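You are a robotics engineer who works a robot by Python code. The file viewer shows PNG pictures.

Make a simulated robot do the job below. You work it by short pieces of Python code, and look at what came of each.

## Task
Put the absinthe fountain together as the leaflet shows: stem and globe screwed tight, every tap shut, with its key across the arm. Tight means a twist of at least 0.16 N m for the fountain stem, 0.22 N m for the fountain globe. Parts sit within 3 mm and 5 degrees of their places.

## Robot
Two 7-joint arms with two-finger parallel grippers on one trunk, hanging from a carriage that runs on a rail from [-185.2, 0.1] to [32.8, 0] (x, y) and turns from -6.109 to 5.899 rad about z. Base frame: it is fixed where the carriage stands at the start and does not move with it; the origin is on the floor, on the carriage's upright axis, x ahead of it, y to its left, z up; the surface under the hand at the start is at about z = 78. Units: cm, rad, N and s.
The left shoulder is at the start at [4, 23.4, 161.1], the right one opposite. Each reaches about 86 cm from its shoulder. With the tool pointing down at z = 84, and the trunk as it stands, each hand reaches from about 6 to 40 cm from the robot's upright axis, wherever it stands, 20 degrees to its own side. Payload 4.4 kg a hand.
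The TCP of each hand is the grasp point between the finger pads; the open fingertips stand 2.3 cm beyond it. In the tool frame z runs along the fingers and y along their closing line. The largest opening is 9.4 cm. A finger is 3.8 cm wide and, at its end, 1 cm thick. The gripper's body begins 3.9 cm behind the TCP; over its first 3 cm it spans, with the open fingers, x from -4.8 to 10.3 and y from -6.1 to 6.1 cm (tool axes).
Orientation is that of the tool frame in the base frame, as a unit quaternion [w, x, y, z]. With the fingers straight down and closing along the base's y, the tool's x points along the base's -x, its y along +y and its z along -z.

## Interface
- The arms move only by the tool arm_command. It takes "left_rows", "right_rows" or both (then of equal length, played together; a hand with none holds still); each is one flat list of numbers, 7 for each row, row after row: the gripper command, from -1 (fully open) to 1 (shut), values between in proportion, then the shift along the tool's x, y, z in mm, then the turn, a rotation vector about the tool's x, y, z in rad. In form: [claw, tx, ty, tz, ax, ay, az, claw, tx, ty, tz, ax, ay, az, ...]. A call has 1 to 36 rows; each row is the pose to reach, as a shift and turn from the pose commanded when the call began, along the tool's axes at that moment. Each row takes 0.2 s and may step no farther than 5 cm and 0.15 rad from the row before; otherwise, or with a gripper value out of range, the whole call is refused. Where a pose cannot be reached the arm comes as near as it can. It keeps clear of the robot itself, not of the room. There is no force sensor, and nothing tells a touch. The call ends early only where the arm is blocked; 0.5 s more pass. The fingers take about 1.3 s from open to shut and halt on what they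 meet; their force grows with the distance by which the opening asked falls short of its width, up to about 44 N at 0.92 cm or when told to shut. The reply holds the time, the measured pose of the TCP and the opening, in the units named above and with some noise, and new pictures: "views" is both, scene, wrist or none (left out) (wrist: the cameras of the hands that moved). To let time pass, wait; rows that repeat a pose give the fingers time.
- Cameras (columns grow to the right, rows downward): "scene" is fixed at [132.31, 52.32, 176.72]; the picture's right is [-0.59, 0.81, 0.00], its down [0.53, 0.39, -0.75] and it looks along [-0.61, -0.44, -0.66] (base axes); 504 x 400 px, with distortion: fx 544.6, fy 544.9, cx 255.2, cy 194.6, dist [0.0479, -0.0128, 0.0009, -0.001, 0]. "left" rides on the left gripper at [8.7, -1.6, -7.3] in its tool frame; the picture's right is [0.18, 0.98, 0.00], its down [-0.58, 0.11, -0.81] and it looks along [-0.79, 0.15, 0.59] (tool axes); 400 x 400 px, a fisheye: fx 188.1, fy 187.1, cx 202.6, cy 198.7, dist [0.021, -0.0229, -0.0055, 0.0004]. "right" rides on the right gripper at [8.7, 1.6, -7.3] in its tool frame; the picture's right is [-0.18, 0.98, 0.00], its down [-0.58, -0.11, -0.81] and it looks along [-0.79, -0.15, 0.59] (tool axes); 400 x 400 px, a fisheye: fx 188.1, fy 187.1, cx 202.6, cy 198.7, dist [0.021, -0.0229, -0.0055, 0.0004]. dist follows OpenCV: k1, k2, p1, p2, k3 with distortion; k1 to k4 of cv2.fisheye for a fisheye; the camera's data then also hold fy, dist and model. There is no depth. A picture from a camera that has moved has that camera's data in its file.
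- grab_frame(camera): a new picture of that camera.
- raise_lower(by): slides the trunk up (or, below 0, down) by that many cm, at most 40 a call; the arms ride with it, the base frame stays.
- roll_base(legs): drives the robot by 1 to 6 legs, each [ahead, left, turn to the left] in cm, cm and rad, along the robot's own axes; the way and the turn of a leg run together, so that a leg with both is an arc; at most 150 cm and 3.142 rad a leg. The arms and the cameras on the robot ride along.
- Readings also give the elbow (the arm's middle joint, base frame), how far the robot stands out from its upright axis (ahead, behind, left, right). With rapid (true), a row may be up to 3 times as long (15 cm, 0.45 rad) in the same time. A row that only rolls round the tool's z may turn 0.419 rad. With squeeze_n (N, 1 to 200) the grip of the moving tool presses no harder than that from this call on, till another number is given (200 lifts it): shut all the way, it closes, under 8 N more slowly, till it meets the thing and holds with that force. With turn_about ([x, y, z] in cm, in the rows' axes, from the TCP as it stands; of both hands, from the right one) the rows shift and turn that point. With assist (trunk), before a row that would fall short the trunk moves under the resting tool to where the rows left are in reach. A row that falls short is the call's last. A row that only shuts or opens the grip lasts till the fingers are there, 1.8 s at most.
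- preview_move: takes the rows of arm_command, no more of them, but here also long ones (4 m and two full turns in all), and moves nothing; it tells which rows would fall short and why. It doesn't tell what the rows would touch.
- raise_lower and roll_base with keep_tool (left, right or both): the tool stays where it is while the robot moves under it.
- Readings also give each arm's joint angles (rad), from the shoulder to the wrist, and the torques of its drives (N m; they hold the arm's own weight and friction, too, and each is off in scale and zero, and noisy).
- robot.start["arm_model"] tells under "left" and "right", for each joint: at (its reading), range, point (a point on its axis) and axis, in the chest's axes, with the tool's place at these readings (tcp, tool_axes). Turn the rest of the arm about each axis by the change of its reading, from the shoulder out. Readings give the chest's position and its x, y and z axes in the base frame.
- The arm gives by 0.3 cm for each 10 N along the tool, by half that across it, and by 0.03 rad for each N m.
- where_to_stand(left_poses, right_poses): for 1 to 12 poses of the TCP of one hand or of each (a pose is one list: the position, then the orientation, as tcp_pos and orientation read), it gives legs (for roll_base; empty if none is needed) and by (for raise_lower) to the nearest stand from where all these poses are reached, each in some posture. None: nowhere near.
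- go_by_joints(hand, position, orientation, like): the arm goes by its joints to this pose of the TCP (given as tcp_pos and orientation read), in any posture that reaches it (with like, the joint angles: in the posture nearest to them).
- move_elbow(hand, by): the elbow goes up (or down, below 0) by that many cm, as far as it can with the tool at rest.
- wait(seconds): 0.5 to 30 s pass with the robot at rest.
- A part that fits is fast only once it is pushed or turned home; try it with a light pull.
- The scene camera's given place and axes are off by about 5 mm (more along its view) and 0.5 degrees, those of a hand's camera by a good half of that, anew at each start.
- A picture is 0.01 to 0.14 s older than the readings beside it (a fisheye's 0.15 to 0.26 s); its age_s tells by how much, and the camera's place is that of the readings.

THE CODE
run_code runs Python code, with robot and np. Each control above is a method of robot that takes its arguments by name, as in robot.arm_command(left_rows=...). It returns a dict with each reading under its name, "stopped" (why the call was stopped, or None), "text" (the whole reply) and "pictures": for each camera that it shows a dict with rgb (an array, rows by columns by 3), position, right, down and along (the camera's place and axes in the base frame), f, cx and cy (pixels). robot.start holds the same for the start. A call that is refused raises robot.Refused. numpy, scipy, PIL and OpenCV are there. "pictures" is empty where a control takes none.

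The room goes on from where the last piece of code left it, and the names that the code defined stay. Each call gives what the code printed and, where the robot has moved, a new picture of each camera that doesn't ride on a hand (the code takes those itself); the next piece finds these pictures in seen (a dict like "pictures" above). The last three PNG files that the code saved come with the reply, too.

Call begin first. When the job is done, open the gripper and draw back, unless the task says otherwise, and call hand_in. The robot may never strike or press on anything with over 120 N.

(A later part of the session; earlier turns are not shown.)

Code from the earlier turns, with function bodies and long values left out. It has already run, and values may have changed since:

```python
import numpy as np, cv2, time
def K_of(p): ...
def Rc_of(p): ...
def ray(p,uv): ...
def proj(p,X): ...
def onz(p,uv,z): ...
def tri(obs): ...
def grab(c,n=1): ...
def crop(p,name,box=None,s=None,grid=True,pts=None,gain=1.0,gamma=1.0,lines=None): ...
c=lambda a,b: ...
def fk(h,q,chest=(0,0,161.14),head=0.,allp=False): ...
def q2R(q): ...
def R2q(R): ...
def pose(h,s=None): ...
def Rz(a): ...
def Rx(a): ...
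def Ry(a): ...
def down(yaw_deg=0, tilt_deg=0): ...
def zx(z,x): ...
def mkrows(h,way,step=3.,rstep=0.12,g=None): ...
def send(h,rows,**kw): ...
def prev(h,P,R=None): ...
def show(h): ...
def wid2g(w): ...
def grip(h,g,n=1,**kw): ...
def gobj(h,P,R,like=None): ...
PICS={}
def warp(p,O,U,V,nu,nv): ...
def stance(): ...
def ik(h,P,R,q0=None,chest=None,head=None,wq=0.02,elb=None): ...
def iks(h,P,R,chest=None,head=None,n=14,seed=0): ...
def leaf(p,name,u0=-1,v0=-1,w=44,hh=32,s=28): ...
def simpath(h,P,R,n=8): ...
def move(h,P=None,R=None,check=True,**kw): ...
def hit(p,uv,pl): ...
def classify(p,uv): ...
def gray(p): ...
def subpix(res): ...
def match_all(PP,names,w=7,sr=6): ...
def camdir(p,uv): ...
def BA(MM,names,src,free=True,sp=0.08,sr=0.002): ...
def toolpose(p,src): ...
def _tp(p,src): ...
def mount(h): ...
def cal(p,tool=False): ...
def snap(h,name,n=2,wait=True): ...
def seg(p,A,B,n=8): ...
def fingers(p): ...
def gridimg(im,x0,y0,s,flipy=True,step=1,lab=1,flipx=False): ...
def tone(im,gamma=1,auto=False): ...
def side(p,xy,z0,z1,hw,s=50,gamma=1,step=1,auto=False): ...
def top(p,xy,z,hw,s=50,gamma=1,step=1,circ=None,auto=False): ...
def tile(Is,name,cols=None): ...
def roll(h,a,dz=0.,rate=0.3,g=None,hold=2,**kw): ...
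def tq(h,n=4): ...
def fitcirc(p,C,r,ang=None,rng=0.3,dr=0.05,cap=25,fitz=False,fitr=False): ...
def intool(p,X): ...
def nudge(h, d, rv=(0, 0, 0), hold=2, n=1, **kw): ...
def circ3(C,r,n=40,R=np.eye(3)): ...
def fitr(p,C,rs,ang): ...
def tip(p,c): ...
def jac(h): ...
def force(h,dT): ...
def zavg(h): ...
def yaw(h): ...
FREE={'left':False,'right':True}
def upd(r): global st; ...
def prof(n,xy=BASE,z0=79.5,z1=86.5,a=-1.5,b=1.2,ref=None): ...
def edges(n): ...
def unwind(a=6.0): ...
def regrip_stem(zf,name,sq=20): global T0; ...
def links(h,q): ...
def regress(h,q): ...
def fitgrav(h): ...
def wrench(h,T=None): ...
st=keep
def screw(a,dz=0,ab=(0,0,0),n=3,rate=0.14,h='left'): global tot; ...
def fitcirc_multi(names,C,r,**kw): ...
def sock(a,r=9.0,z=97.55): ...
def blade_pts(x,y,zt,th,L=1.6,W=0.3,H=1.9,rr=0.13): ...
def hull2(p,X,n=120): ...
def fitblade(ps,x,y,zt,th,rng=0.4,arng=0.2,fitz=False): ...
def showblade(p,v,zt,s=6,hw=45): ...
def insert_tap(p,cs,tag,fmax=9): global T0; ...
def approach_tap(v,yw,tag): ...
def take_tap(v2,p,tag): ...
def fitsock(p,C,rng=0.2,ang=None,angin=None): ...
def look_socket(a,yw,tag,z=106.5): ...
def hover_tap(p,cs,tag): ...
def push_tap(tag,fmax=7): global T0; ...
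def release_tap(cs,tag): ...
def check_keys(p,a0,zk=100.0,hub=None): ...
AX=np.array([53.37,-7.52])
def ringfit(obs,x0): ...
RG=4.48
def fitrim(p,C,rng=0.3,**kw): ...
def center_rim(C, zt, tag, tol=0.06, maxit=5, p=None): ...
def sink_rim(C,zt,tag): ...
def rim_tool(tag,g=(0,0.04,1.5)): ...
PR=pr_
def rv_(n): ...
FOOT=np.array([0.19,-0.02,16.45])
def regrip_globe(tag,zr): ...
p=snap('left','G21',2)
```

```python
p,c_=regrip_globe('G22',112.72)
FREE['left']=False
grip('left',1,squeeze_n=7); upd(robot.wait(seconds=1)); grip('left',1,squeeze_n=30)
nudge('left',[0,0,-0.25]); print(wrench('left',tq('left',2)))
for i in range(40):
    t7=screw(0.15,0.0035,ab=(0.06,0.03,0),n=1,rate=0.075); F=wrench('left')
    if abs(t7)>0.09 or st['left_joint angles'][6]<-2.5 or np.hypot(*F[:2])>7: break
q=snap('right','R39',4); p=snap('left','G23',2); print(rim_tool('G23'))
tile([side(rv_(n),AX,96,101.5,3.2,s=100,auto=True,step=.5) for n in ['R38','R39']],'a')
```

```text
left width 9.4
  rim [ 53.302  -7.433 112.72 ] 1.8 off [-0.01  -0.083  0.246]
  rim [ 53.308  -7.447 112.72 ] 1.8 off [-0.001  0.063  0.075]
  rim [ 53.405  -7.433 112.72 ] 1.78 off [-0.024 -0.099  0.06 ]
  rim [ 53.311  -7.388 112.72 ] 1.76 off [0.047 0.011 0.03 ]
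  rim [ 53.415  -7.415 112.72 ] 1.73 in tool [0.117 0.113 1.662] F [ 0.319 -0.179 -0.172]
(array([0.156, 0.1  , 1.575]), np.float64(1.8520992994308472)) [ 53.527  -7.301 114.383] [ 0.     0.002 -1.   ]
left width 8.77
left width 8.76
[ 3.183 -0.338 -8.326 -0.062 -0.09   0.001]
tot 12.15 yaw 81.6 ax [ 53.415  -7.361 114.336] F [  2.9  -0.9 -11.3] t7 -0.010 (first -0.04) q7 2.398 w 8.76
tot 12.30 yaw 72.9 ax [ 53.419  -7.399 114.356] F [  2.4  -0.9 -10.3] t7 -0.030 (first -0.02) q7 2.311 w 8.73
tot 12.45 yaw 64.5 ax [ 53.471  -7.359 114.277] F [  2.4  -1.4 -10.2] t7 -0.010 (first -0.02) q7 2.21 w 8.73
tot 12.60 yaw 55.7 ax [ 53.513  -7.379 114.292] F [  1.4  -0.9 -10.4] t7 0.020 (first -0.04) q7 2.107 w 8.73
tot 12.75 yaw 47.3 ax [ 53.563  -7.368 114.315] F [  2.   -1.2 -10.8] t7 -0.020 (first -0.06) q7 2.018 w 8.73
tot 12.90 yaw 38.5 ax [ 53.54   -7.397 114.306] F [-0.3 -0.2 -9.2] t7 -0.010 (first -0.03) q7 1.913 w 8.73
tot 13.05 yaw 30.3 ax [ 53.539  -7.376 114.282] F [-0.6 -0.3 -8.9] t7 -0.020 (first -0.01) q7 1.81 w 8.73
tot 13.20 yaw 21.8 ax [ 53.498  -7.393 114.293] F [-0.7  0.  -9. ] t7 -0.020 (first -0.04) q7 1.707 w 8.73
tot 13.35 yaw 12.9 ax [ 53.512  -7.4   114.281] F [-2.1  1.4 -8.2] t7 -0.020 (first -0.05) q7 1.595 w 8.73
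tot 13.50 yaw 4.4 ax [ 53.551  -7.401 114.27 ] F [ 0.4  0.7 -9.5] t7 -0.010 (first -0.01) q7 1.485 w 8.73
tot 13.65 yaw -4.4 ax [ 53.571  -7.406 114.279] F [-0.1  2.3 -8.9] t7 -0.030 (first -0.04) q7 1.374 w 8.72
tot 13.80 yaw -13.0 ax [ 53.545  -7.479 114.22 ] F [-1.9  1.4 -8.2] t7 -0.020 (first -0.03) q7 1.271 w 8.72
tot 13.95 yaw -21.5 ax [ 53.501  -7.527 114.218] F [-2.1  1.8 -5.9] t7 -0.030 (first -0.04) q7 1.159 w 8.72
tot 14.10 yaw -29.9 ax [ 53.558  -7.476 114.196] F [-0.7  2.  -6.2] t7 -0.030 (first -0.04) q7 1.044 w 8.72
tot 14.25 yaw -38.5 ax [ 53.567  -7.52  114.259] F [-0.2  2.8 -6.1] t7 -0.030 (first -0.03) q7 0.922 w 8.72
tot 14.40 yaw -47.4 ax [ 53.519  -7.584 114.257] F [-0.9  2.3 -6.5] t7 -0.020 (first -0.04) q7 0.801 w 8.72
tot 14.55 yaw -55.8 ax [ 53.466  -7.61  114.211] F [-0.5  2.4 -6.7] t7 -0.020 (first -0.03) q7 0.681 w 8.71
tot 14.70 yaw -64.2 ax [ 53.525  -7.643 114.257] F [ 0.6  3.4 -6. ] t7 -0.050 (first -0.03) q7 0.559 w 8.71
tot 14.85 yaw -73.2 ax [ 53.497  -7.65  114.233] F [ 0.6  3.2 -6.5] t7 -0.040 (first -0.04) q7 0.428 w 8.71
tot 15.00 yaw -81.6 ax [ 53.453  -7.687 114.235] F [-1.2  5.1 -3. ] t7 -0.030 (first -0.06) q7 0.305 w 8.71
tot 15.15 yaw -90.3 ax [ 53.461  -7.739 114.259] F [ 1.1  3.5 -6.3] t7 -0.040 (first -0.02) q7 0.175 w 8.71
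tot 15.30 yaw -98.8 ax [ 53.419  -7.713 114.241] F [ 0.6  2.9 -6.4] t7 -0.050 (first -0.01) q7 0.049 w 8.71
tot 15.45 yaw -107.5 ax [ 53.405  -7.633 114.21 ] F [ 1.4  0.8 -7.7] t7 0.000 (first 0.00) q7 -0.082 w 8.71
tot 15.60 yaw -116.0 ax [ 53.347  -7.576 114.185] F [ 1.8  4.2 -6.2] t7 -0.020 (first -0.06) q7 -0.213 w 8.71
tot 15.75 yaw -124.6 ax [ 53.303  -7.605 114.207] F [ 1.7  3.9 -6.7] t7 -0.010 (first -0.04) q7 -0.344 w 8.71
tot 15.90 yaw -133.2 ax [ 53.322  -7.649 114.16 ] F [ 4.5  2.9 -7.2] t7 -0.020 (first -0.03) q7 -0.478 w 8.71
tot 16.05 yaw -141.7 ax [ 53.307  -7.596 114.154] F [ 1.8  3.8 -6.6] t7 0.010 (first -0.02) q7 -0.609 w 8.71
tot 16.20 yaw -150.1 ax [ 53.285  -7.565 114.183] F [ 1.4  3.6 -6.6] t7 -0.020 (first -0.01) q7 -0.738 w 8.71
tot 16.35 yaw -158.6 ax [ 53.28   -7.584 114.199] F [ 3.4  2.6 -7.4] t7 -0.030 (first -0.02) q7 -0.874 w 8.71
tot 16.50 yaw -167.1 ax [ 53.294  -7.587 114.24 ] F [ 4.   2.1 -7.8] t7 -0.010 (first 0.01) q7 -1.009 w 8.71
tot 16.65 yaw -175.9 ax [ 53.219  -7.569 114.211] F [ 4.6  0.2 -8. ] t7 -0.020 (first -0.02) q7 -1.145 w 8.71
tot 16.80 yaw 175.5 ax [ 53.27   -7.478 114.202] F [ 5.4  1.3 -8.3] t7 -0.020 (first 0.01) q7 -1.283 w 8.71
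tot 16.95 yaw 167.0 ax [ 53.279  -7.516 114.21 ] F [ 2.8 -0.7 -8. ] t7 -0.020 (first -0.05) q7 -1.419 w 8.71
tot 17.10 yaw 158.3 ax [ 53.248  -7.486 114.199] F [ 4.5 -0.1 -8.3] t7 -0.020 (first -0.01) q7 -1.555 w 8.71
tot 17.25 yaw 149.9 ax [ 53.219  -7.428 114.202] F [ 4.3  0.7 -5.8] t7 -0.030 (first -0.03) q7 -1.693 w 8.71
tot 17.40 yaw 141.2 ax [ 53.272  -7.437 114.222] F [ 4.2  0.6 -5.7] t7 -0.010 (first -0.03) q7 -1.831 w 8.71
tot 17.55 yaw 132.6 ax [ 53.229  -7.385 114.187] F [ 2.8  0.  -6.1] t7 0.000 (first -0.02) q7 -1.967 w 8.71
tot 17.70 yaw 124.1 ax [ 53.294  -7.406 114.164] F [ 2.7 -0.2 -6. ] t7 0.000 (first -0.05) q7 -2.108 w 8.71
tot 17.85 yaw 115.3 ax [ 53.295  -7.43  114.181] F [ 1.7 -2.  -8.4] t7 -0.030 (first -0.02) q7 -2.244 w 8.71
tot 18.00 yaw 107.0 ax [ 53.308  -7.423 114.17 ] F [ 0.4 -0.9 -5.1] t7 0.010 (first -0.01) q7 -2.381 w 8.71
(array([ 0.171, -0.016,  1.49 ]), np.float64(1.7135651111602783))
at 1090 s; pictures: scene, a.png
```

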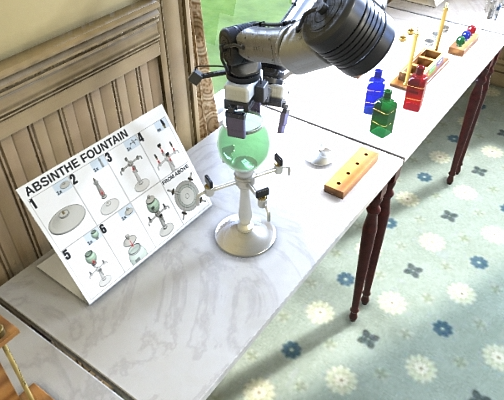

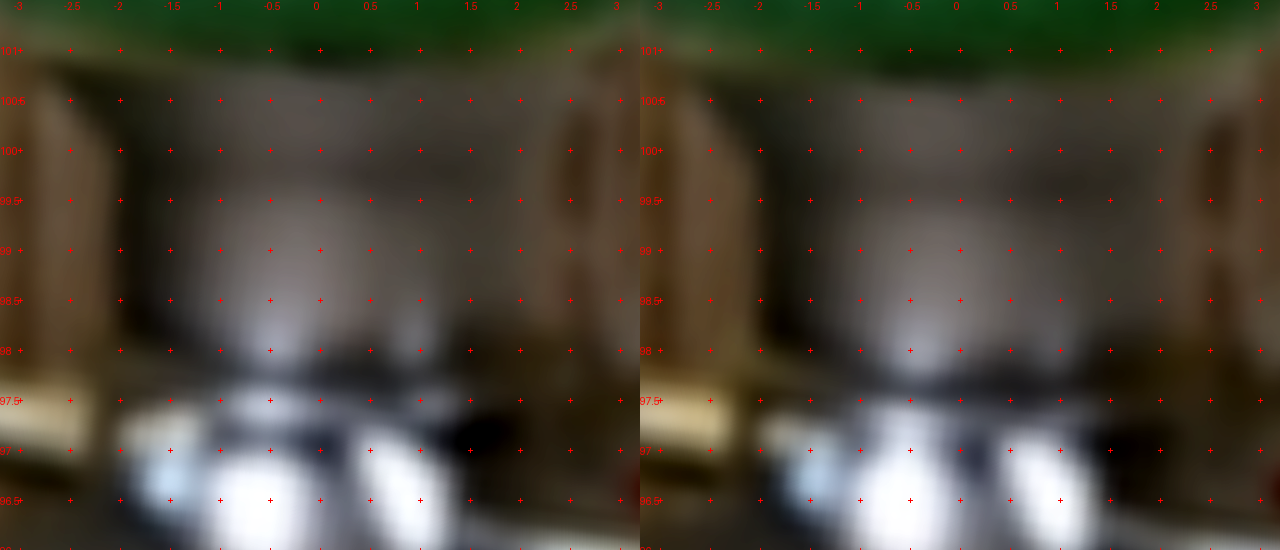

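```python
p,c_=regrip_globe('G24',112.62)
FREE['left']=False
grip('left',1,squeeze_n=7); upd(robot.wait(seconds=1)); grip('left',1,squeeze_n=30)
nudge('left',[0,0,-0.25]); print(wrench('left',tq('left',2)))
for i in range(40):
    t7=screw(0.15,0.003,ab=(0.06,0.03,0),n=1,rate=0.075); F=wrench('left')
    if abs(t7)>0.09 or st['left_joint angles'][6]<-2.5 or np.hypot(*F[:2])>7: break
q=snap('right','R40',4); p=snap('left','G25',2); print(rim_tool('G25'),tq('left',4)[6]+0.02)
tile([side(rv_(n),AX,96,101.5,3.2,s=100,auto=True,step=.5) for n in ['R39','R40']],'a')
```

```text
left width 9.42
  rim [ 53.349  -7.407 112.62 ] 1.75 off [ 0.138 -0.009  0.304]
  rim [ 53.379  -7.384 112.62 ] 1.7 off [-0.008 -0.02   0.125]
  rim [ 53.411  -7.457 112.62 ] 1.8 in tool [0.003 0.014 1.589] F [-0.017 -0.125  0.228]
(array([0.027, 0.003, 1.56 ]), np.float64(1.8254001140594482)) [ 53.43   -7.454 114.209] [-0.003 -0.001 -1.   ]
left width 8.83
left width 8.83
[ 0.294 -0.571 -5.289 -0.048 -0.098  0.011]
tot 18.15 yaw 81.4 ax [ 53.363  -7.492 114.192] F [ 2.5 -0.1 -8.3] t7 -0.010 (first -0.02) q7 2.492 w 8.82
tot 18.30 yaw 72.9 ax [ 53.384  -7.49  114.222] F [-0.   1.5 -7.6] t7 -0.030 (first -0.04) q7 2.391 w 8.82
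tot 18.45 yaw 64.4 ax [ 53.418  -7.499 114.205] F [ 0.8 -0.3 -8.2] t7 -0.020 (first -0.03) q7 2.288 w 8.82
tot 18.60 yaw 55.9 ax [ 53.346  -7.49  114.181] F [-0.9 -0.8 -4.5] t7 0.010 (first -0.02) q7 2.201 w 8.82
tot 18.75 yaw 47.4 ax [ 53.408  -7.461 114.195] F [-1.   0.4 -4.6] t7 0.000 (first -0.06) q7 2.094 w 8.82
tot 18.90 yaw 38.8 ax [ 53.427  -7.504 114.256] F [ 0.1 -0.3 -5.7] t7 -0.100 (first -0.11) q7 1.988 w 8.82
(array([-0.015,  0.019,  1.599]), np.float64(1.631657361984253)) -0.0775
at 1125 s; pictures: scene, a.png
```

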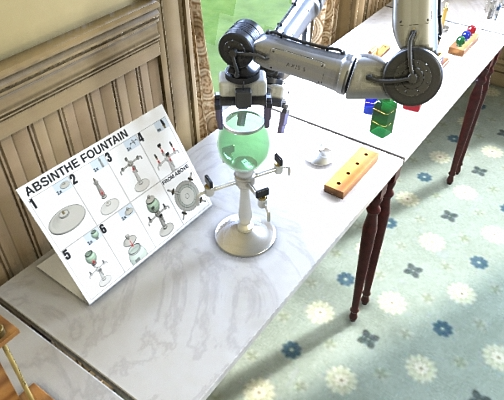

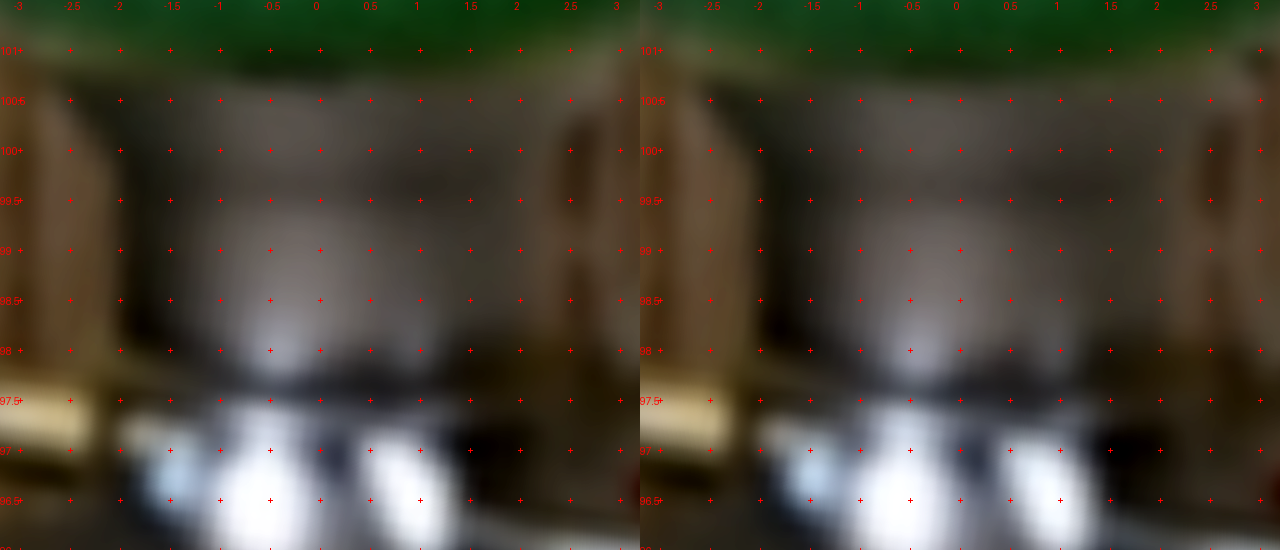

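```python
def keypos(q):
    q=dict(PR,rgb=q['rgb']); out=[]
    for a in (152.7,242.7):
        S=sock(a,z=100.0); v,s_=fitblade([q],*S[:2],100.0,np.radians(a+90),rng=.39,arng=0); u=proj(q,[*v[:2],99]); out.append(round(float(u[0]),2))
    return out
print(keypos(q))
nudge('left',[0,0,-0.25]); print(wrench('left',tq('left',2)))
for i in range(8):
    t7=screw(0.04,0.0,ab=(0.03,0.02,0),n=4,rate=0.02)
    if abs(t7)>0.3: break
q=snap('right','R41',4); print(keypos(q))
```

```text
[273.96, 172.76]
[  0.25    0.038 -12.64   -0.145  -0.059  -0.035]
tot 18.94 yaw 36.4 ax [ 53.435  -7.499 114.227] F [  2.7  -1.9 -13. ] t7 -0.133 (first -0.09) q7 1.958 w 8.82
tot 18.98 yaw 34.1 ax [ 53.475  -7.499 114.242] F [  2.   -1.8 -10.5] t7 -0.140 (first -0.19) q7 1.929 w 8.82
tot 19.02 yaw 31.9 ax [ 53.45   -7.501 114.167] F [ 0.3 -0.3 -9.9] t7 -0.133 (first -0.18) q7 1.899 w 8.81
tot 19.06 yaw 29.5 ax [ 53.469  -7.516 114.155] F [ 2.  -1.4 -9.9] t7 -0.175 (first -0.19) q7 1.873 w 8.83
tot 19.10 yaw 27.3 ax [ 53.455  -7.501 114.134] F [ 0.1 -1.8 -7.5] t7 -0.190 (first -0.23) q7 1.845 w 8.82
tot 19.14 yaw 25.0 ax [ 53.49   -7.505 114.155] F [ 1.1 -1.3 -7.9] t7 -0.225 (first -0.30) q7 1.815 w 8.79
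tot 19.18 yaw 22.8 ax [ 53.5    -7.419 114.091] F [ 0.2  0.6 -6.9] t7 -0.200 (first -0.22) q7 1.794 w 8.75
tot 19.22 yaw 20.3 ax [ 53.413  -7.42  113.931] F [-0.6  0.9 -7.1] t7 -0.188 (first -0.24) q7 1.761 w 8.71
[274.79, 173.56]
at 1150 s; pictures: scene
```

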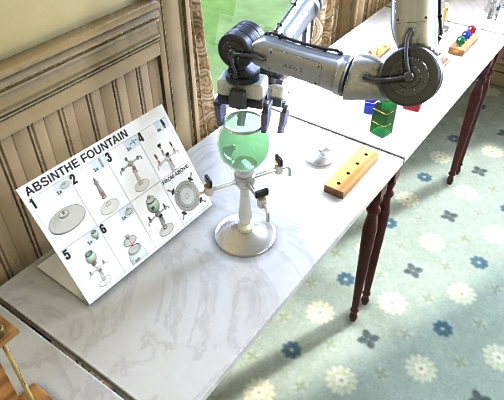

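```python
p=snap('left','G26',2); print(rim_tool('G26'))
for i in range(6):
    t7=screw(0.04,0.0,ab=(0.03,0.02,0),n=3,rate=0.02)
    if abs(t7)>0.32: break
q=snap('right','R42',4); print(keypos(q)); p=snap('left','G27',2); print(rim_tool('G27'))
tile([crop(PICS[n],None,(100,20,310,230),s=3) for n in ['G25','G27']],'a')
```

```text
(array([-0.013,  0.01 ,  1.362]), np.float64(1.6040476560592651))
tot 19.26 yaw 18.5 ax [ 53.467  -7.406 113.95 ] F [-0.2  1.  -7. ] t7 -0.247 (first -0.32) q7 1.738 w 8.71
tot 19.30 yaw 16.2 ax [ 53.505  -7.467 113.956] F [ 1.8 -0.7 -7.8] t7 -0.283 (first -0.31) q7 1.709 w 8.71
tot 19.34 yaw 14.0 ax [ 53.484  -7.428 113.937] F [-0.4 -0.6 -7.4] t7 -0.320 (first -0.36) q7 1.681 w 8.71
tot 19.38 yaw 11.7 ax [ 53.417  -7.52  113.986] F [-0.6 -2.1 -5.1] t7 -0.333 (first -0.38) q7 1.651 w 8.71
[280.48, 173.4]
(array([-0.047,  0.039,  1.412]), np.float64(1.523172378540039))
at 1162 s; pictures: scene, a.png
```

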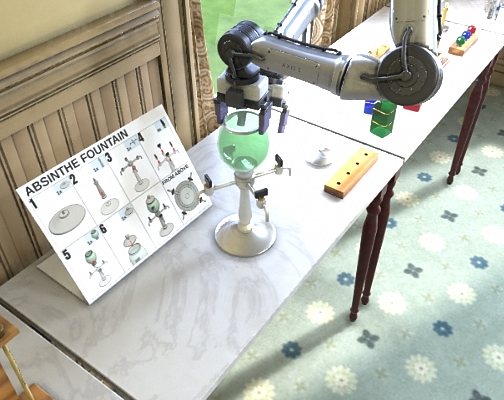

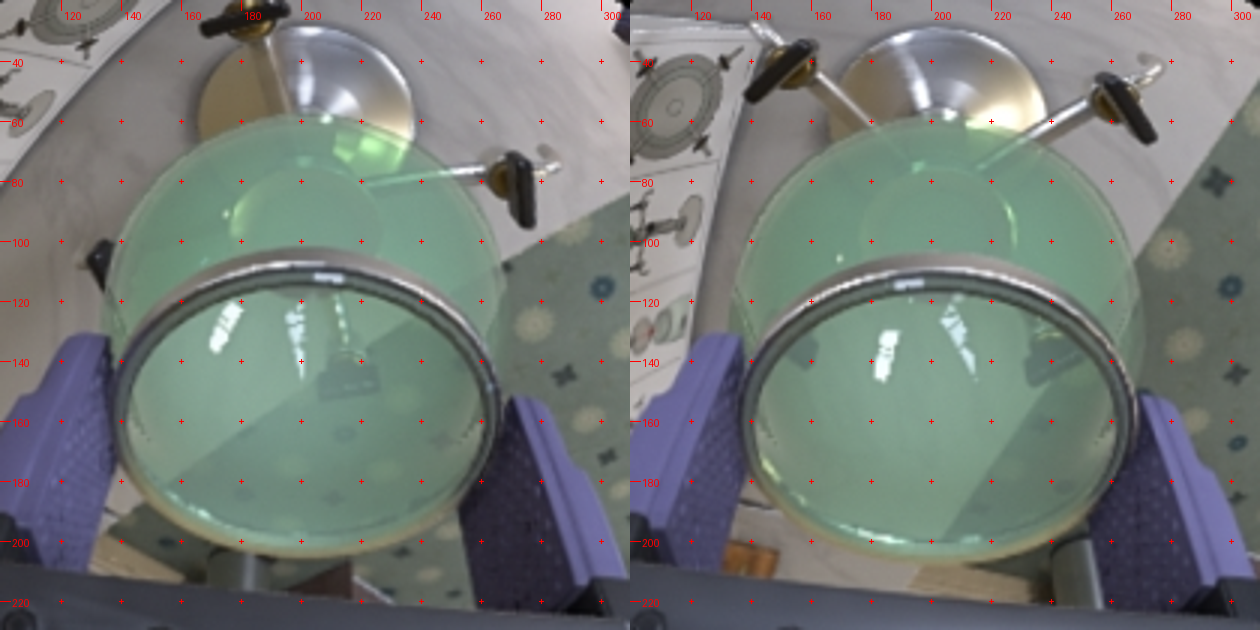

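```python
print(tq('left',4)[6]+0.02)
F=wrench('left',tq('left',2)); nudge('left',[-F[0]*.012,-F[1]*.012,-F[2]*0.025]); grip('left',-1); FREE['left']=True
nudge('left',[0,0,3.5],n=4); print('free t7',tq('left',6)[6]+0.02)
p=snap('left','G28',3); c_,r_,s_=fitrim(p,[*AX,112.6]); print(c_,s_,fitrim(p,c_,fitz=True,rng=.04))
q=snap('right','R43',4)
tile([side(rv_('R43'),AX,90,104,9,s=40,auto=True),top(p,AX,100,13,s=22,step=2)],'a')
```

```text
-0.2125
left width 9.4
free t7 0.003333333333333334
[ 53.513  -7.488 112.6  ] 1.4835684299468994 (array([ 53.527,  -7.481, 112.559]), 4.48, np.float64(1.4918498992919922))
at 1172 s; pictures: scene, a.png
```

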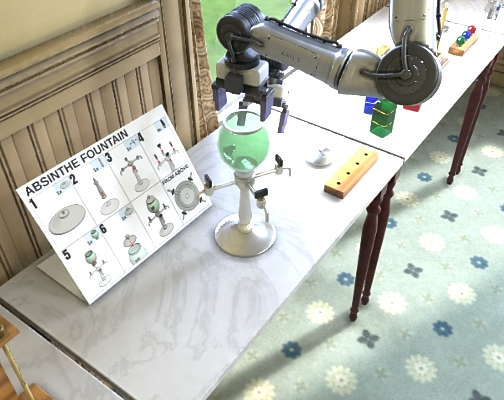

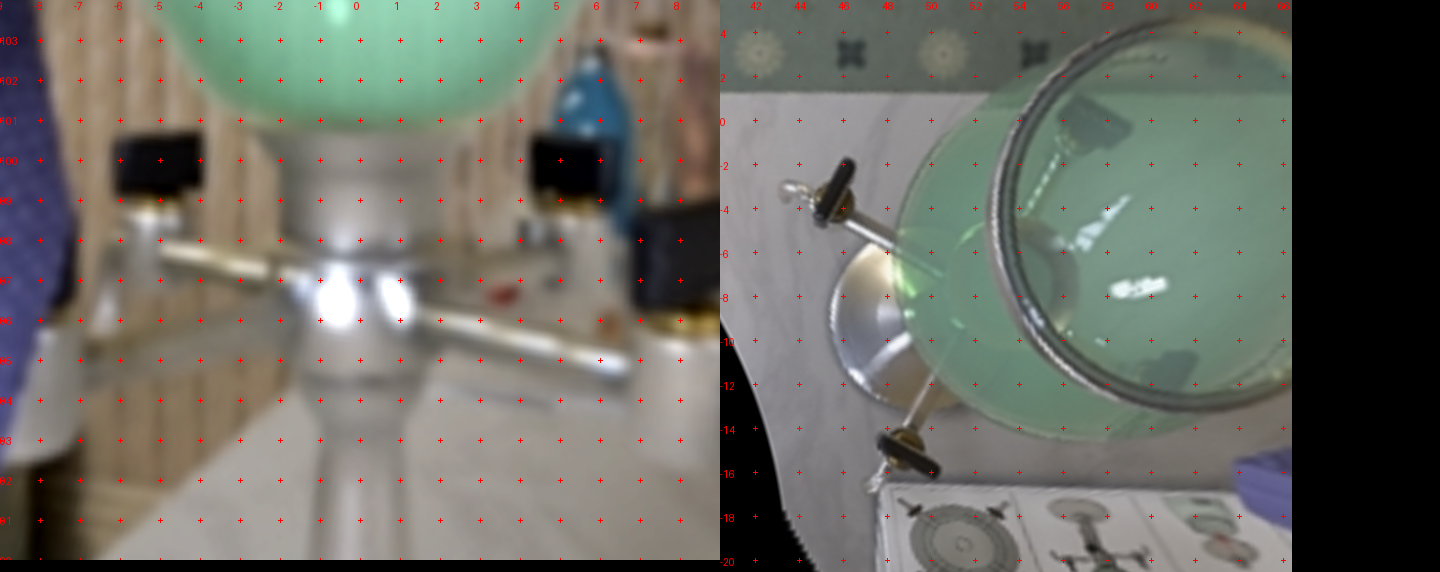

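```python
move('right',[15,-20,110.],down(0,10),fix=False,quiet=True)
move('right',[-6,-27,117.],down(-30,0),fix=False)
move('left',[*AX,119],down(-60,0),fix=False,quiet=True)
move('left',[32,-4,117],down(-70,0),fix=False)
move('left',[18,-7,105],down(-90,0),fix=False)
upd(robot.raise_lower(by=-10))
move('left',[14.3,-8.3,92],down(-90,0),fix=False); snap('left','D1',3)
move('left',[14.3,-8.3,92],down(-175,0),fix=False); snap('left','D2',3)
tile([crop(PICS[n],None,(130,50,270,190),s=4.5) for n in ['D1','D2']],'a')
```

```text
right P [ 14.96 -20.42 109.94] z [ 0.181  0.004 -0.983] x [-0.983  0.    -0.181] w 9.39 q [-0.274, 0.518, -0.867, 2.108, 0.091, -1.354, 0.082] elb [-19.95, -22.78, 129.93] t7 -0.07
   err 0.43 0.009 out [38.0, 10.4, 51.8, 47.8]
right P [ -5.59 -26.75 116.99] z [-0.001 -0.01  -1.   ] x [-0.867  0.499 -0.005] w 9.39 q [-0.805, 1.019, -0.403, 2.412, 0.271, -1.243, 0.592] elb [-35.47, -27.39, 146.54] t7 -0.12
   err 0.48 0.01 out [38.0, 16.4, 51.8, 62.9]
left P [ 31.71  -3.91 117.29] z [-0.001  0.008 -1.   ] x [-0.343  0.939  0.008] w 9.4 q [-0.096, 0.599, -1.066, 2.332, 0.197, -1.754, 0.852] elb [46.89, 24.79, 130.5] t7 -0.03
   err 0.42 0.009 out [27.1, 16.4, 50.1, 62.9]
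left P [ 18.19  -7.35 105.03] z [-0.003 -0.003 -1.   ] x [-0.003  1.    -0.003] w 9.4 q [-0.063, 0.293, -1.353, 1.806, 0.0, -1.503, 0.679] elb [38.3, 17.88, 126.29] t7 0.0
   err 0.4 0.005 out [27.1, 16.4, 37.7, 62.8]
left P [14.32 -8.43 91.95] z [ 0.001 -0.004 -1.   ] x [ 0.007  1.    -0.004] w 9.4 q [-0.066, 0.187, -1.388, 1.627, -0.033, -1.429, 0.703] elb [34.99, 15.89, 115.9] t7 -0.02
   err 0.14 0.008 out [27.1, 16.3, 33.7, 62.9]
left P [14.28 -8.21 92.14] z [ 0.002 -0.002 -1.   ] x [0.996 0.09  0.002] w 9.4 q [0.305, 0.168, -1.864, 1.628, 0.246, -1.386, -0.342] elb [42.73, 5.71, 117.31] t7 0.04
   err 0.17 0.004 out [27.1, 16.3, 33.4, 62.9]
at 1191 s; pictures: scene, a.png
```

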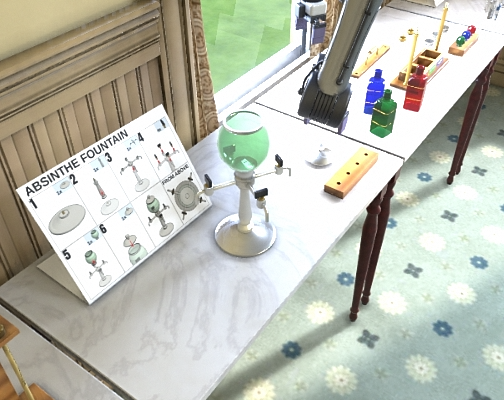

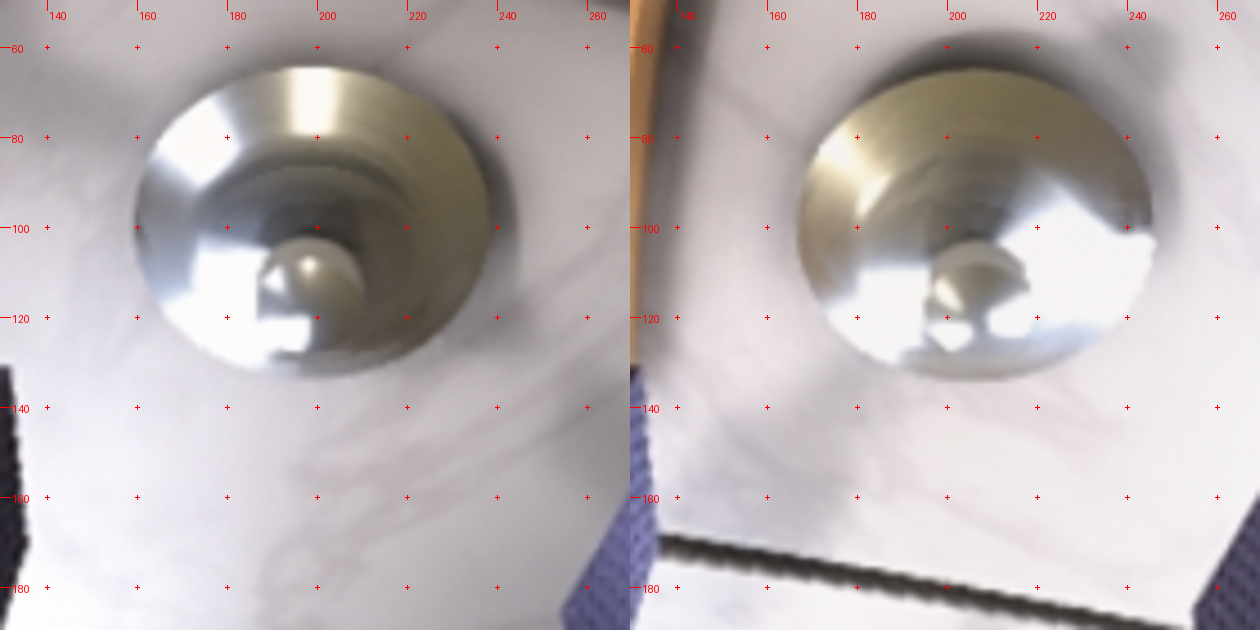

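```python
g,e=ringfit([(cal('D1'),[(159.5,99),(199,64.2),(238.7,99),(199,133.5)]),(cal('D2'),[(166.5,99),(206,64.5),(246,100),(205,134.2)])],[14.3,-8.3,79,4.6]); print(g,e)
for n in ['D1','D2']: print(fitcirc(cal(n),g[:3],g[3],fitr=True))
move('left',[21,-9,90],down(-180,20),fix=False,quiet=True)
print(simpath('left',np.array([23,-10,87.]),down(-180,38))[-1])
move('left',[23,-10,87.],down(-180,38),fix=False); p=snap('left','D3',4)
tile([side(p,g[:2],75.5,86,5.5,s=80,step=.5)],'a')
```

```text
[14.036 -8.904 78.67   4.647] 0.030167032531971394
(array([13.998, -8.934, 78.67 ]), np.float64(4.633759869604874), np.float64(1.3047553300857544))
(array([13.958, -8.928, 78.67 ]), np.float64(4.670265096365227), np.float64(1.2440301179885864))
(array([ 0.483,  0.377, -1.866,  1.403,  1.249, -0.549, -1.275]), 1.479411246125897e-05, array([ 51.866,   6.323, 120.887]))
left P [22.99 -9.79 86.91] z [-0.617  0.001 -0.787] x [ 0.787 -0.002 -0.617] w 9.4 q [0.504, 0.37, -1.902, 1.4, 1.269, -0.527, -1.271] elb [51.86, 5.62, 121.01] t7 -0.06
   err 0.23 0.002 out [27.5, 16.3, 42.2, 62.9]
at 1194 s; pictures: scene, a.png
```

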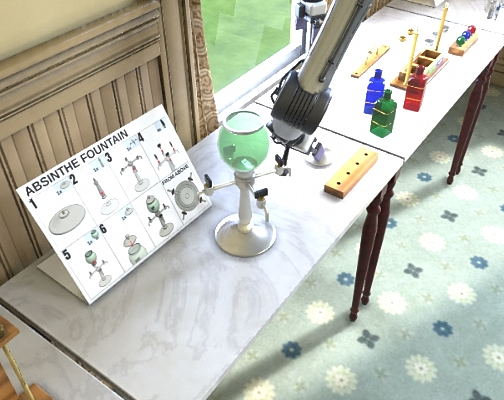

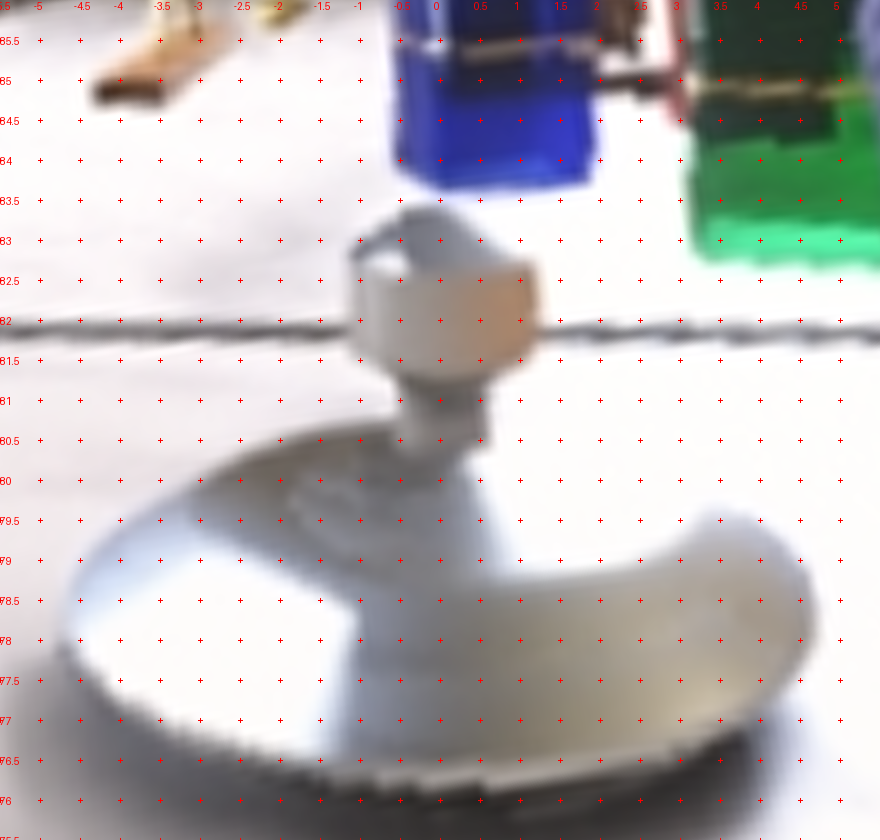

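```python
LID=np.array([14.0,-8.92]); ZL=78.67
move('left',[18,-9,91],down(-160,10),fix=False,quiet=True)
move('left',[*LID,90],down(-90,0),fix=False)
grip('left',wid2g(5))
move('left',[*LID,86.5],down(-90,0),quiet=True); p=snap('left','D4',3)
c_,r_,s_=fitcirc(p,[*LID,ZL],4.65); print(c_,s_,intool(p,c_))
for it in range(4):
    e=np.r_[c_[:2],83.7]-tip(p,[0,0.05,0])
    if it and np.hypot(*e[:2])<0.08: break
    nudge('left',e*(1 if it==0 else .8),n=3 if it==0 else 1); p=snap('left','D5',3)
    c_,r_,s_=fitcirc(p,c_,4.65,rng=.2,ang=90+np.arange(-75,76,3)); print(c_,s_,intool(p,c_))
crop(p,'a',(110,60,300,220),s=5,lines=[proj(p,circ3(c_,4.65)),proj(p,circ3([*c_[:2],82.8],1.15))])
```

```text
left P [13.87 -9.16 89.95] z [ 0.001 -0.001 -1.   ] x [ 0.006  1.    -0.001] w 9.4 q [-0.075, 0.15, -1.363, 1.531, -0.047, -1.368, 0.686] elb [33.82, 14.88, 115.49] t7 -0.05
   err 0.28 0.006 out [27.1, 16.3, 32.7, 62.9]
left width 4.97
[14.131 -8.834 78.67 ] 1.4613618850708008 [-0.02   0.002  7.897]
[14.096 -8.904 78.67 ] 1.7558387517929077 [0.04  0.134 4.976]
[14.048 -8.952 78.67 ] 1.7893282175064087 [ 0.054 -0.016  4.973]
at 1207 s; pictures: scene, a.png
```

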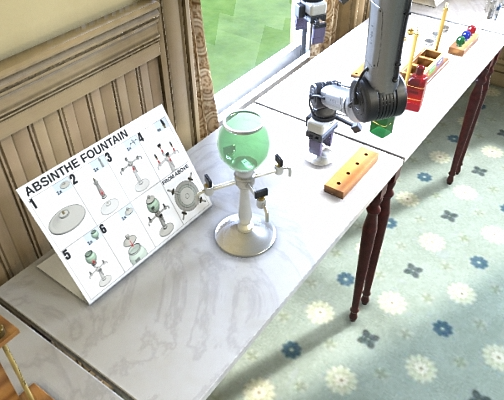

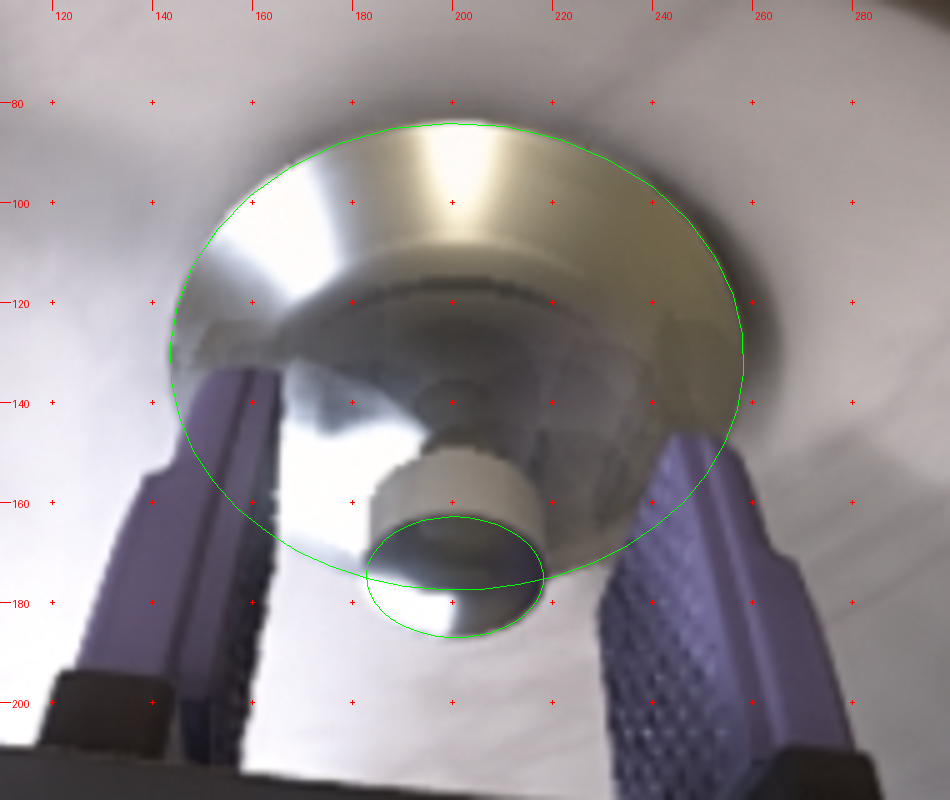

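```python
FREE['left']=False
grip('left',1,squeeze_n=6); upd(robot.wait(seconds=1)); grip('left',1,squeeze_n=25)
nudge('left',[0,0,3],n=4); p=snap('left','D6',3); pt=cal('D6',True)
cl,r_,s_=fitcirc(pt,[0.05,0.03,4.98],4.65,rng=.2,ang=np.arange(-75,76,3)); print('lid in tool',cl,s_,st['left_gripper_width'])
move('left',[22,-7,104],down(-90,0),step=2,fix=False,quiet=True)
upd(robot.raise_lower(by=10))
o=simpath('left',np.array([38,-7,122.]),down(-90,0)); print(o[-1])
move('left',[38,-7,122.],down(-90,0),step=2,fix=False)
print(simpath('left',np.array([*AX,122.]),down(-90,0))[-1])
```

```text
left width 2.35
left width 2.32
lid in tool [0.045 0.034 4.98 ] 1.6658800840377808 2.32
(array([ 0.095,  0.671, -0.981,  2.408,  0.454, -1.844,  0.516]), 2.63694207320991e-06, array([ 52.646,  21.593, 132.119]))
left P [ 38.17  -6.96 122.15] z [ 0.001  0.007 -1.   ] x [-0.003  1.     0.007] w 2.32 q [0.091, 0.668, -0.977, 2.402, 0.454, -1.845, 0.513] elb [52.47, 21.35, 132.47] t7 0.0
   err 0.23 0.008 out [27.1, 16.3, 52.6, 62.9]
(array([ 0.176,  0.912, -0.748,  2.209,  0.761, -1.607,  0.253]), 2.2607317399834415e-06, array([ 59.454,  24.59 , 139.271]))
at 1220 s; pictures: scene
```

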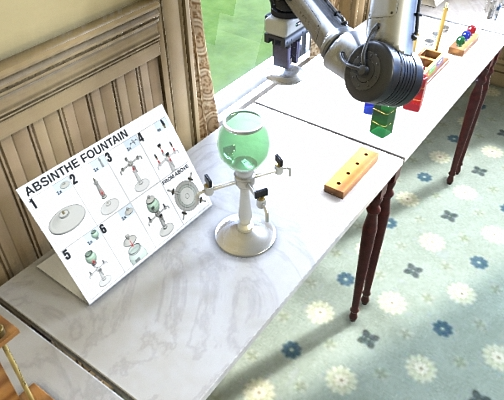

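```python
LT=np.array([0.045,0.034,4.98])
move('left',[*AX,123.],down(-90,0),step=2); p=snap('left','D7',3)
c_,r_,s_=fitcirc(p,[53.45,-7.5,112.6],RG,ang=90+np.arange(-80,81,3)); print(c_,s_,tip(p,LT))
print(fitcirc(cal('D7',True),LT,4.65,rng=.12,ang=np.arange(-75,76,3)))
tile([top(p,c_[:2],112.6,6,s=55,circ=[RG,4.0]),crop(p,None,(110,30,300,220),s=3.5)],'a')
```

```text
left P [ 53.35  -7.63 122.86] z [-0.001  0.007 -1.   ] x [-0.003  1.     0.007] w 2.32 q [0.19, 0.915, -0.74, 2.224, 0.78, -1.635, 0.26] elb [59.45, 24.28, 139.26] t7 -0.01
   err 0.18 0.008 out [37.2, 16.3, 59.9, 62.9]
[ 53.547  -7.557 112.6  ] 1.2109191417694092 [ 53.374  -7.547 117.887]
(array([0.052, 0.023, 4.98 ]), 4.65, np.float64(1.7629523277282715))
at 1224 s; pictures: scene, a.png
```

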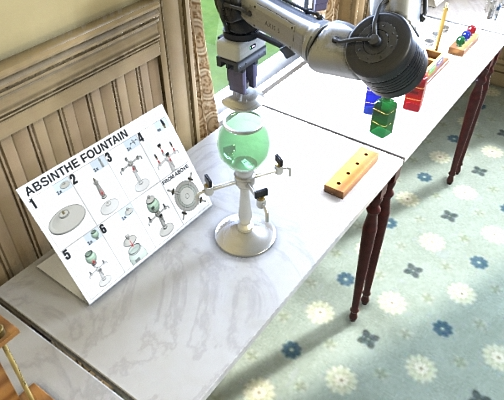

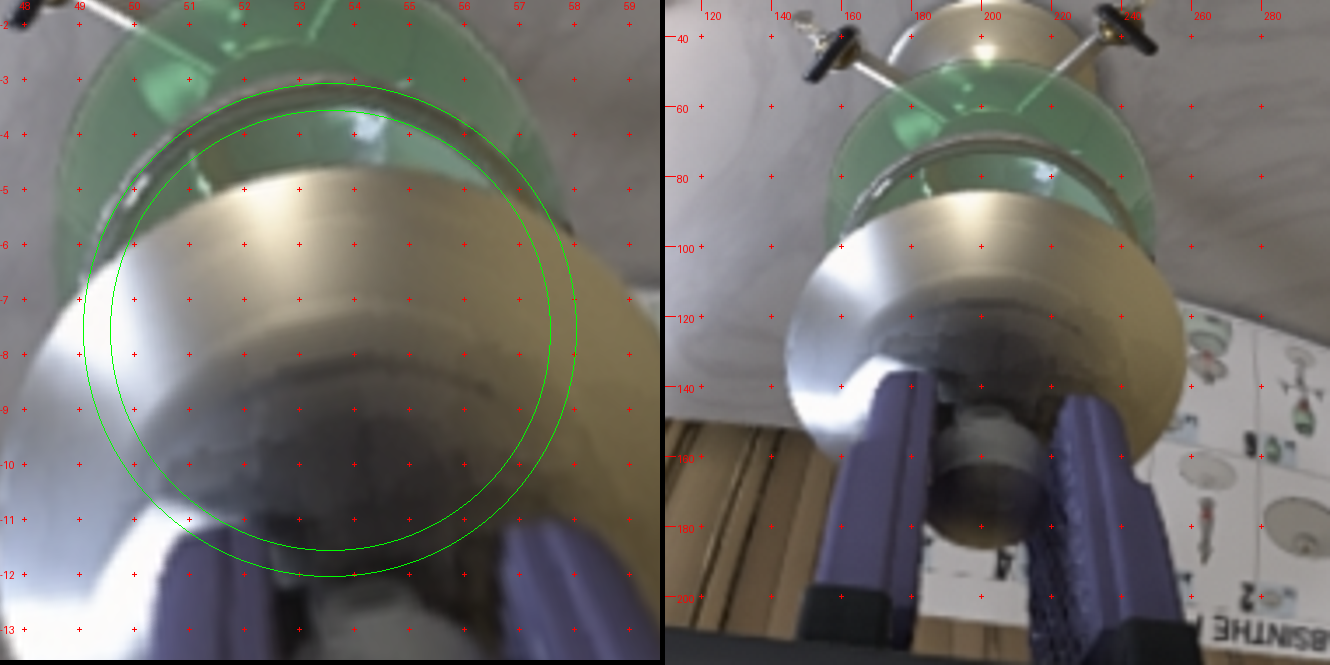

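```python
RC_=np.array([53.52,-7.52])
for it in range(4):
    e=np.r_[RC_,114.1]-tip(p,LT); print(e)
    if it and np.hypot(*e[:2])<0.07: break
    nudge('left',e*(1 if it==0 else .8),n=4 if it==0 else 1); p=snap('left','D8',2)
nudge('left',[0,0,-0.2]); T0=tq('left',3); cz=0
for i in range(10):
    nudge('left',[0,0,-0.22]); cz-=0.22; T=tq('left',2); F=force('left',T-T0); print(round(cz,2),zavg('left')+pose('left')[1]@LT,np.round(F[:3],1))
    if F[2]<-5 or np.hypot(*F[:2])>3.5: break
p=snap('left','D9',2); print(tip(p,LT),fitcirc(cal('D9',True),LT,4.65,rng=.12,ang=np.arange(-75,76,3)))
crop(p,'a',(110,30,300,220),s=4)
```

```text
[ 0.146  0.027 -3.787]
[-0.081 -0.086 -0.011]
[-0.093 -0.09  -0.014]
[-0.024  0.126  0.016]
-0.22 [ 53.406  -7.66  113.712] [ 0.1 -0.  -0.1]
-0.44 [ 53.527  -7.718 113.484] [ 0.3  0.2 -0. ]
-0.66 [ 53.589  -7.692 113.302] [ 0.1 -0.8  0.3]
-0.88 [ 53.584  -7.667 113.005] [-0.2 -0.3  0. ]
-1.1 [ 53.51   -7.574 112.788] [-0.3  0.1 -0.7]
-1.32 [ 53.561  -7.585 112.761] [ 0.6 -1.3 -8.3]
[ 53.491  -7.595 112.786] (array([0.033, 0.026, 4.98 ]), 4.65, np.float64(1.8560068607330322))
at 1243 s; pictures: scene, a.png
```

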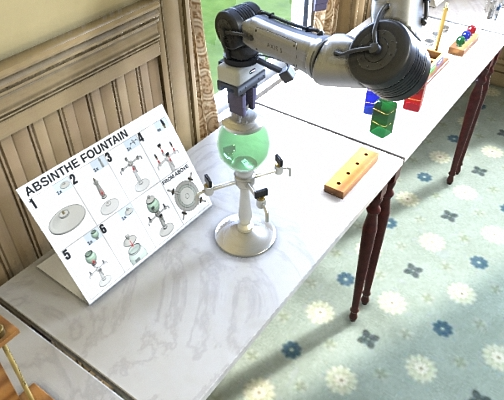

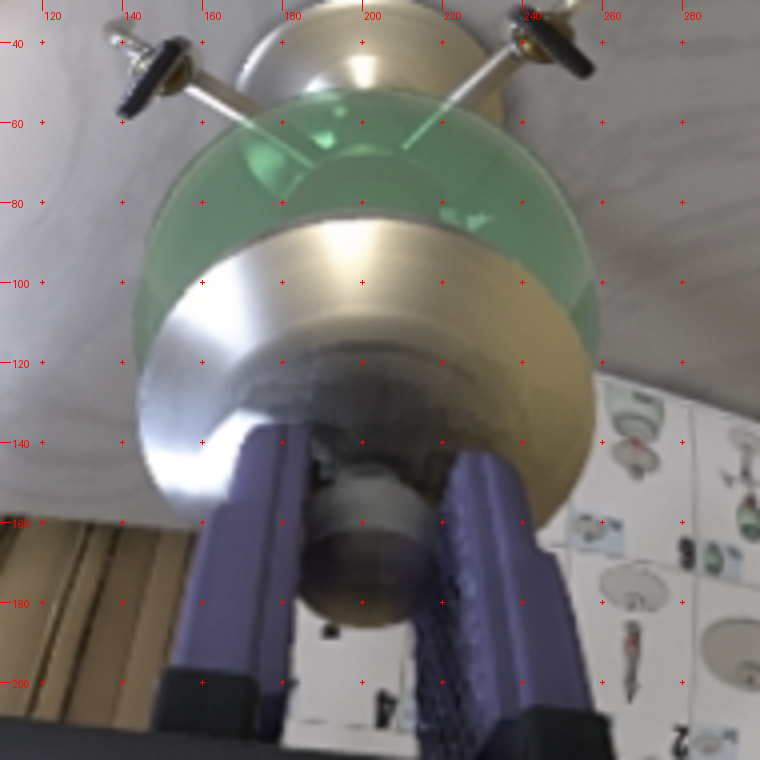

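```python
nudge('left',[0,0,0.2]); grip('left',wid2g(6)); FREE['left']=True
nudge('left',[0,0,5.5],n=4); grip('left',-1); p=snap('left','F1',3)
print('lid',fitcirc(p,[*RC_,112.77],4.65))
for P,R in [([56,6,122],down(-100,10)),([57,9,116],down(-102,33))]: print(simpath('left',np.array(P,float),R)[-1])
move('right',[15,-20,115.],down(0,10),fix=False,quiet=True)
move('right',[37,-13.7,113.5],down(17.7,33),fix=False); q=snap('right','R50',4)
tile([side(q,RC_,106,118,7,s=60,auto=True)],'a')
```

```text
left width 6.01
left width 9.42
lid (array([ 53.508,  -7.554, 112.77 ]), 4.65, np.float64(1.6060007810592651))
(array([-0.234,  1.479, -0.705,  2.31 ,  0.733, -0.835,  0.17 ]), 7.1802975112491984e-06, array([ 62.789,  34.413, 157.241]))
(array([-0.557,  1.454, -0.616,  2.028,  0.496, -0.101,  0.187]), 3.0253201017416803e-05, array([ 61.346,  35.99 , 156.526]))
right P [ 36.81 -13.67 113.49] z [ 0.517  0.169 -0.839] x [-0.8   -0.253 -0.544] w 9.39 q [0.026, 0.154, -1.047, 1.826, 0.18, -1.136, -0.143] elb [-3.74, -21.79, 125.47] t7 -0.09
   err 0.19 0.005 out [37.1, 9.4, 59.9, 33.5]
at 1252 s; pictures: scene, a.png
```

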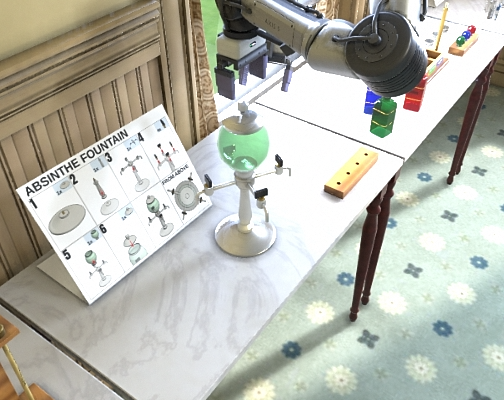

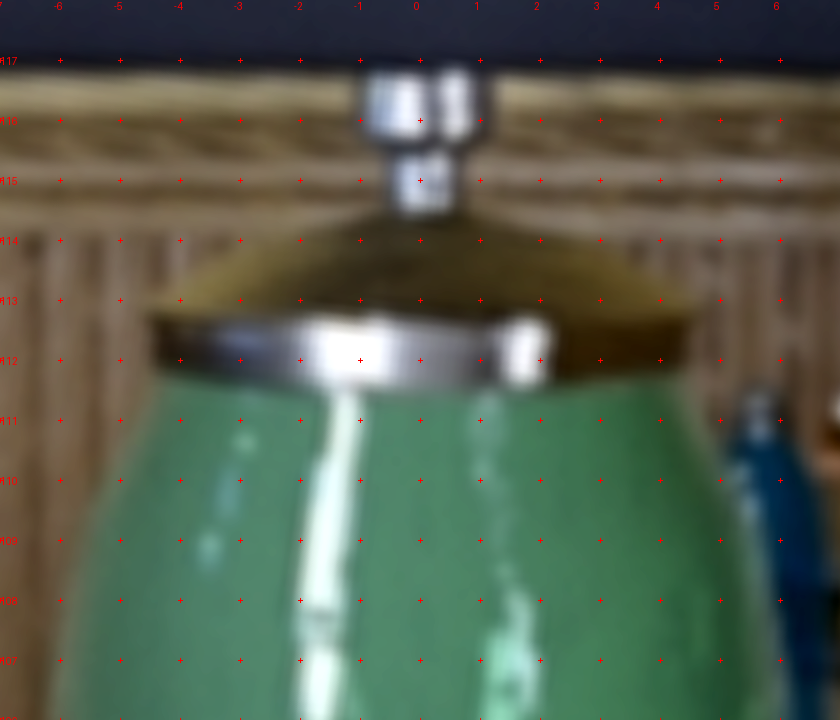

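```python
move('right',[34,-14.5,101],down(17.7,33),fix=False); q=snap('right','R51',4)
move('right',[15,-20,112.],down(0,10),fix=False,quiet=True)
names_=[]
for i,yw in enumerate([15,-75,-165,-255]):
    move('left',[53.5,-7.5,122.],down(yw,0),fix=False,quiet=True); snap('left',f'F2{i}',4); names_.append(f'F2{i}')
A0=60.5; C0=np.array([53.47,-7.52]); Is=[]; KV=[]
for k in range(4):
    a=A0+90*k; S=np.r_[C0+9*np.array([np.cos(np.radians(a)),np.sin(np.radians(a))]),100.0]
    ps=[cal(n) for n in names_ if np.linalg.norm(cal(n)['position'][:2]-S[:2])<10]
    vs=[fitblade([p],*S[:2],100.0,np.radians(a+90),rng=.52,arng=.1) for p in ps]
    v,s_=fitblade(ps,*vs[0][0][:2],100.0,vs[0][0][2],rng=.0,arng=0,fitz=True); KV.append(v); print(k,v,round(s_,2),[round(np.degrees(x[0][2]),1) for x in vs])
    Is+=[showblade(p,x[0],100.0,7,20) for p,x in zip(ps,vs)]
KV=np.array(KV); cc=KV[:,:2].mean(0)
for v in KV:
    d=v[:2]-cc; aa=np.degrees(np.arctan2(d[1],d[0])); print('arm %.1f r %.2f off %.1f top z %.2f'%(aa,np.hypot(*d),(np.degrees(v[2])-aa)%180-90,v[3]))
tile(Is,'a',4); tile([side(q,C0,88,106,13,s=45,auto=True)],'b')
```

```text
right P [ 33.95 -14.45 100.78] z [ 0.521  0.165 -0.837] x [-0.797 -0.256 -0.547] w 9.39 q [0.009, 0.173, -1.061, 1.457, 0.215, -0.742, -0.218] elb [-4.78, -21.66, 126.03] t7 -0.04
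   err 0.23 0.003 out [37.1, 9.4, 59.9, 35.0]
left P [ 53.77  -7.65 122.16] z [ 0.002 -0.004 -1.   ] x [-0.262  0.965 -0.004] w 9.42 q [0.155, 0.899, -0.712, 2.203, 0.754, -1.62, 0.496] elb [58.74, 24.65, 138.8] t7 0.04
   err 0.35 0.006 out [37.3, 10.7, 59.6, 47.7]
0 [58.001  0.396  2.61  99.6  ] 0.44 [np.float64(149.5), np.float64(150.7)]
1 [ 45.56   -3.117   4.217 100.008] 0.41 [np.float64(241.0), np.float64(240.1)]
2 [ 48.994 -15.468   5.8    99.498] 0.43 [np.float64(330.4), np.float64(332.2)]
3 [ 61.453 -11.952   7.381  99.676] 0.39 [np.float64(420.9), np.float64(422.4)]
arm 60.4 r 9.12 off -0.9 top z 99.60
arm 150.9 r 9.09 off 0.7 top z 100.01
arm -119.6 r 9.12 off 1.9 top z 99.50
arm -29.1 r 9.10 off 2.0 top z 99.68
at 1273 s; pictures: scene, a.png, b.png
```

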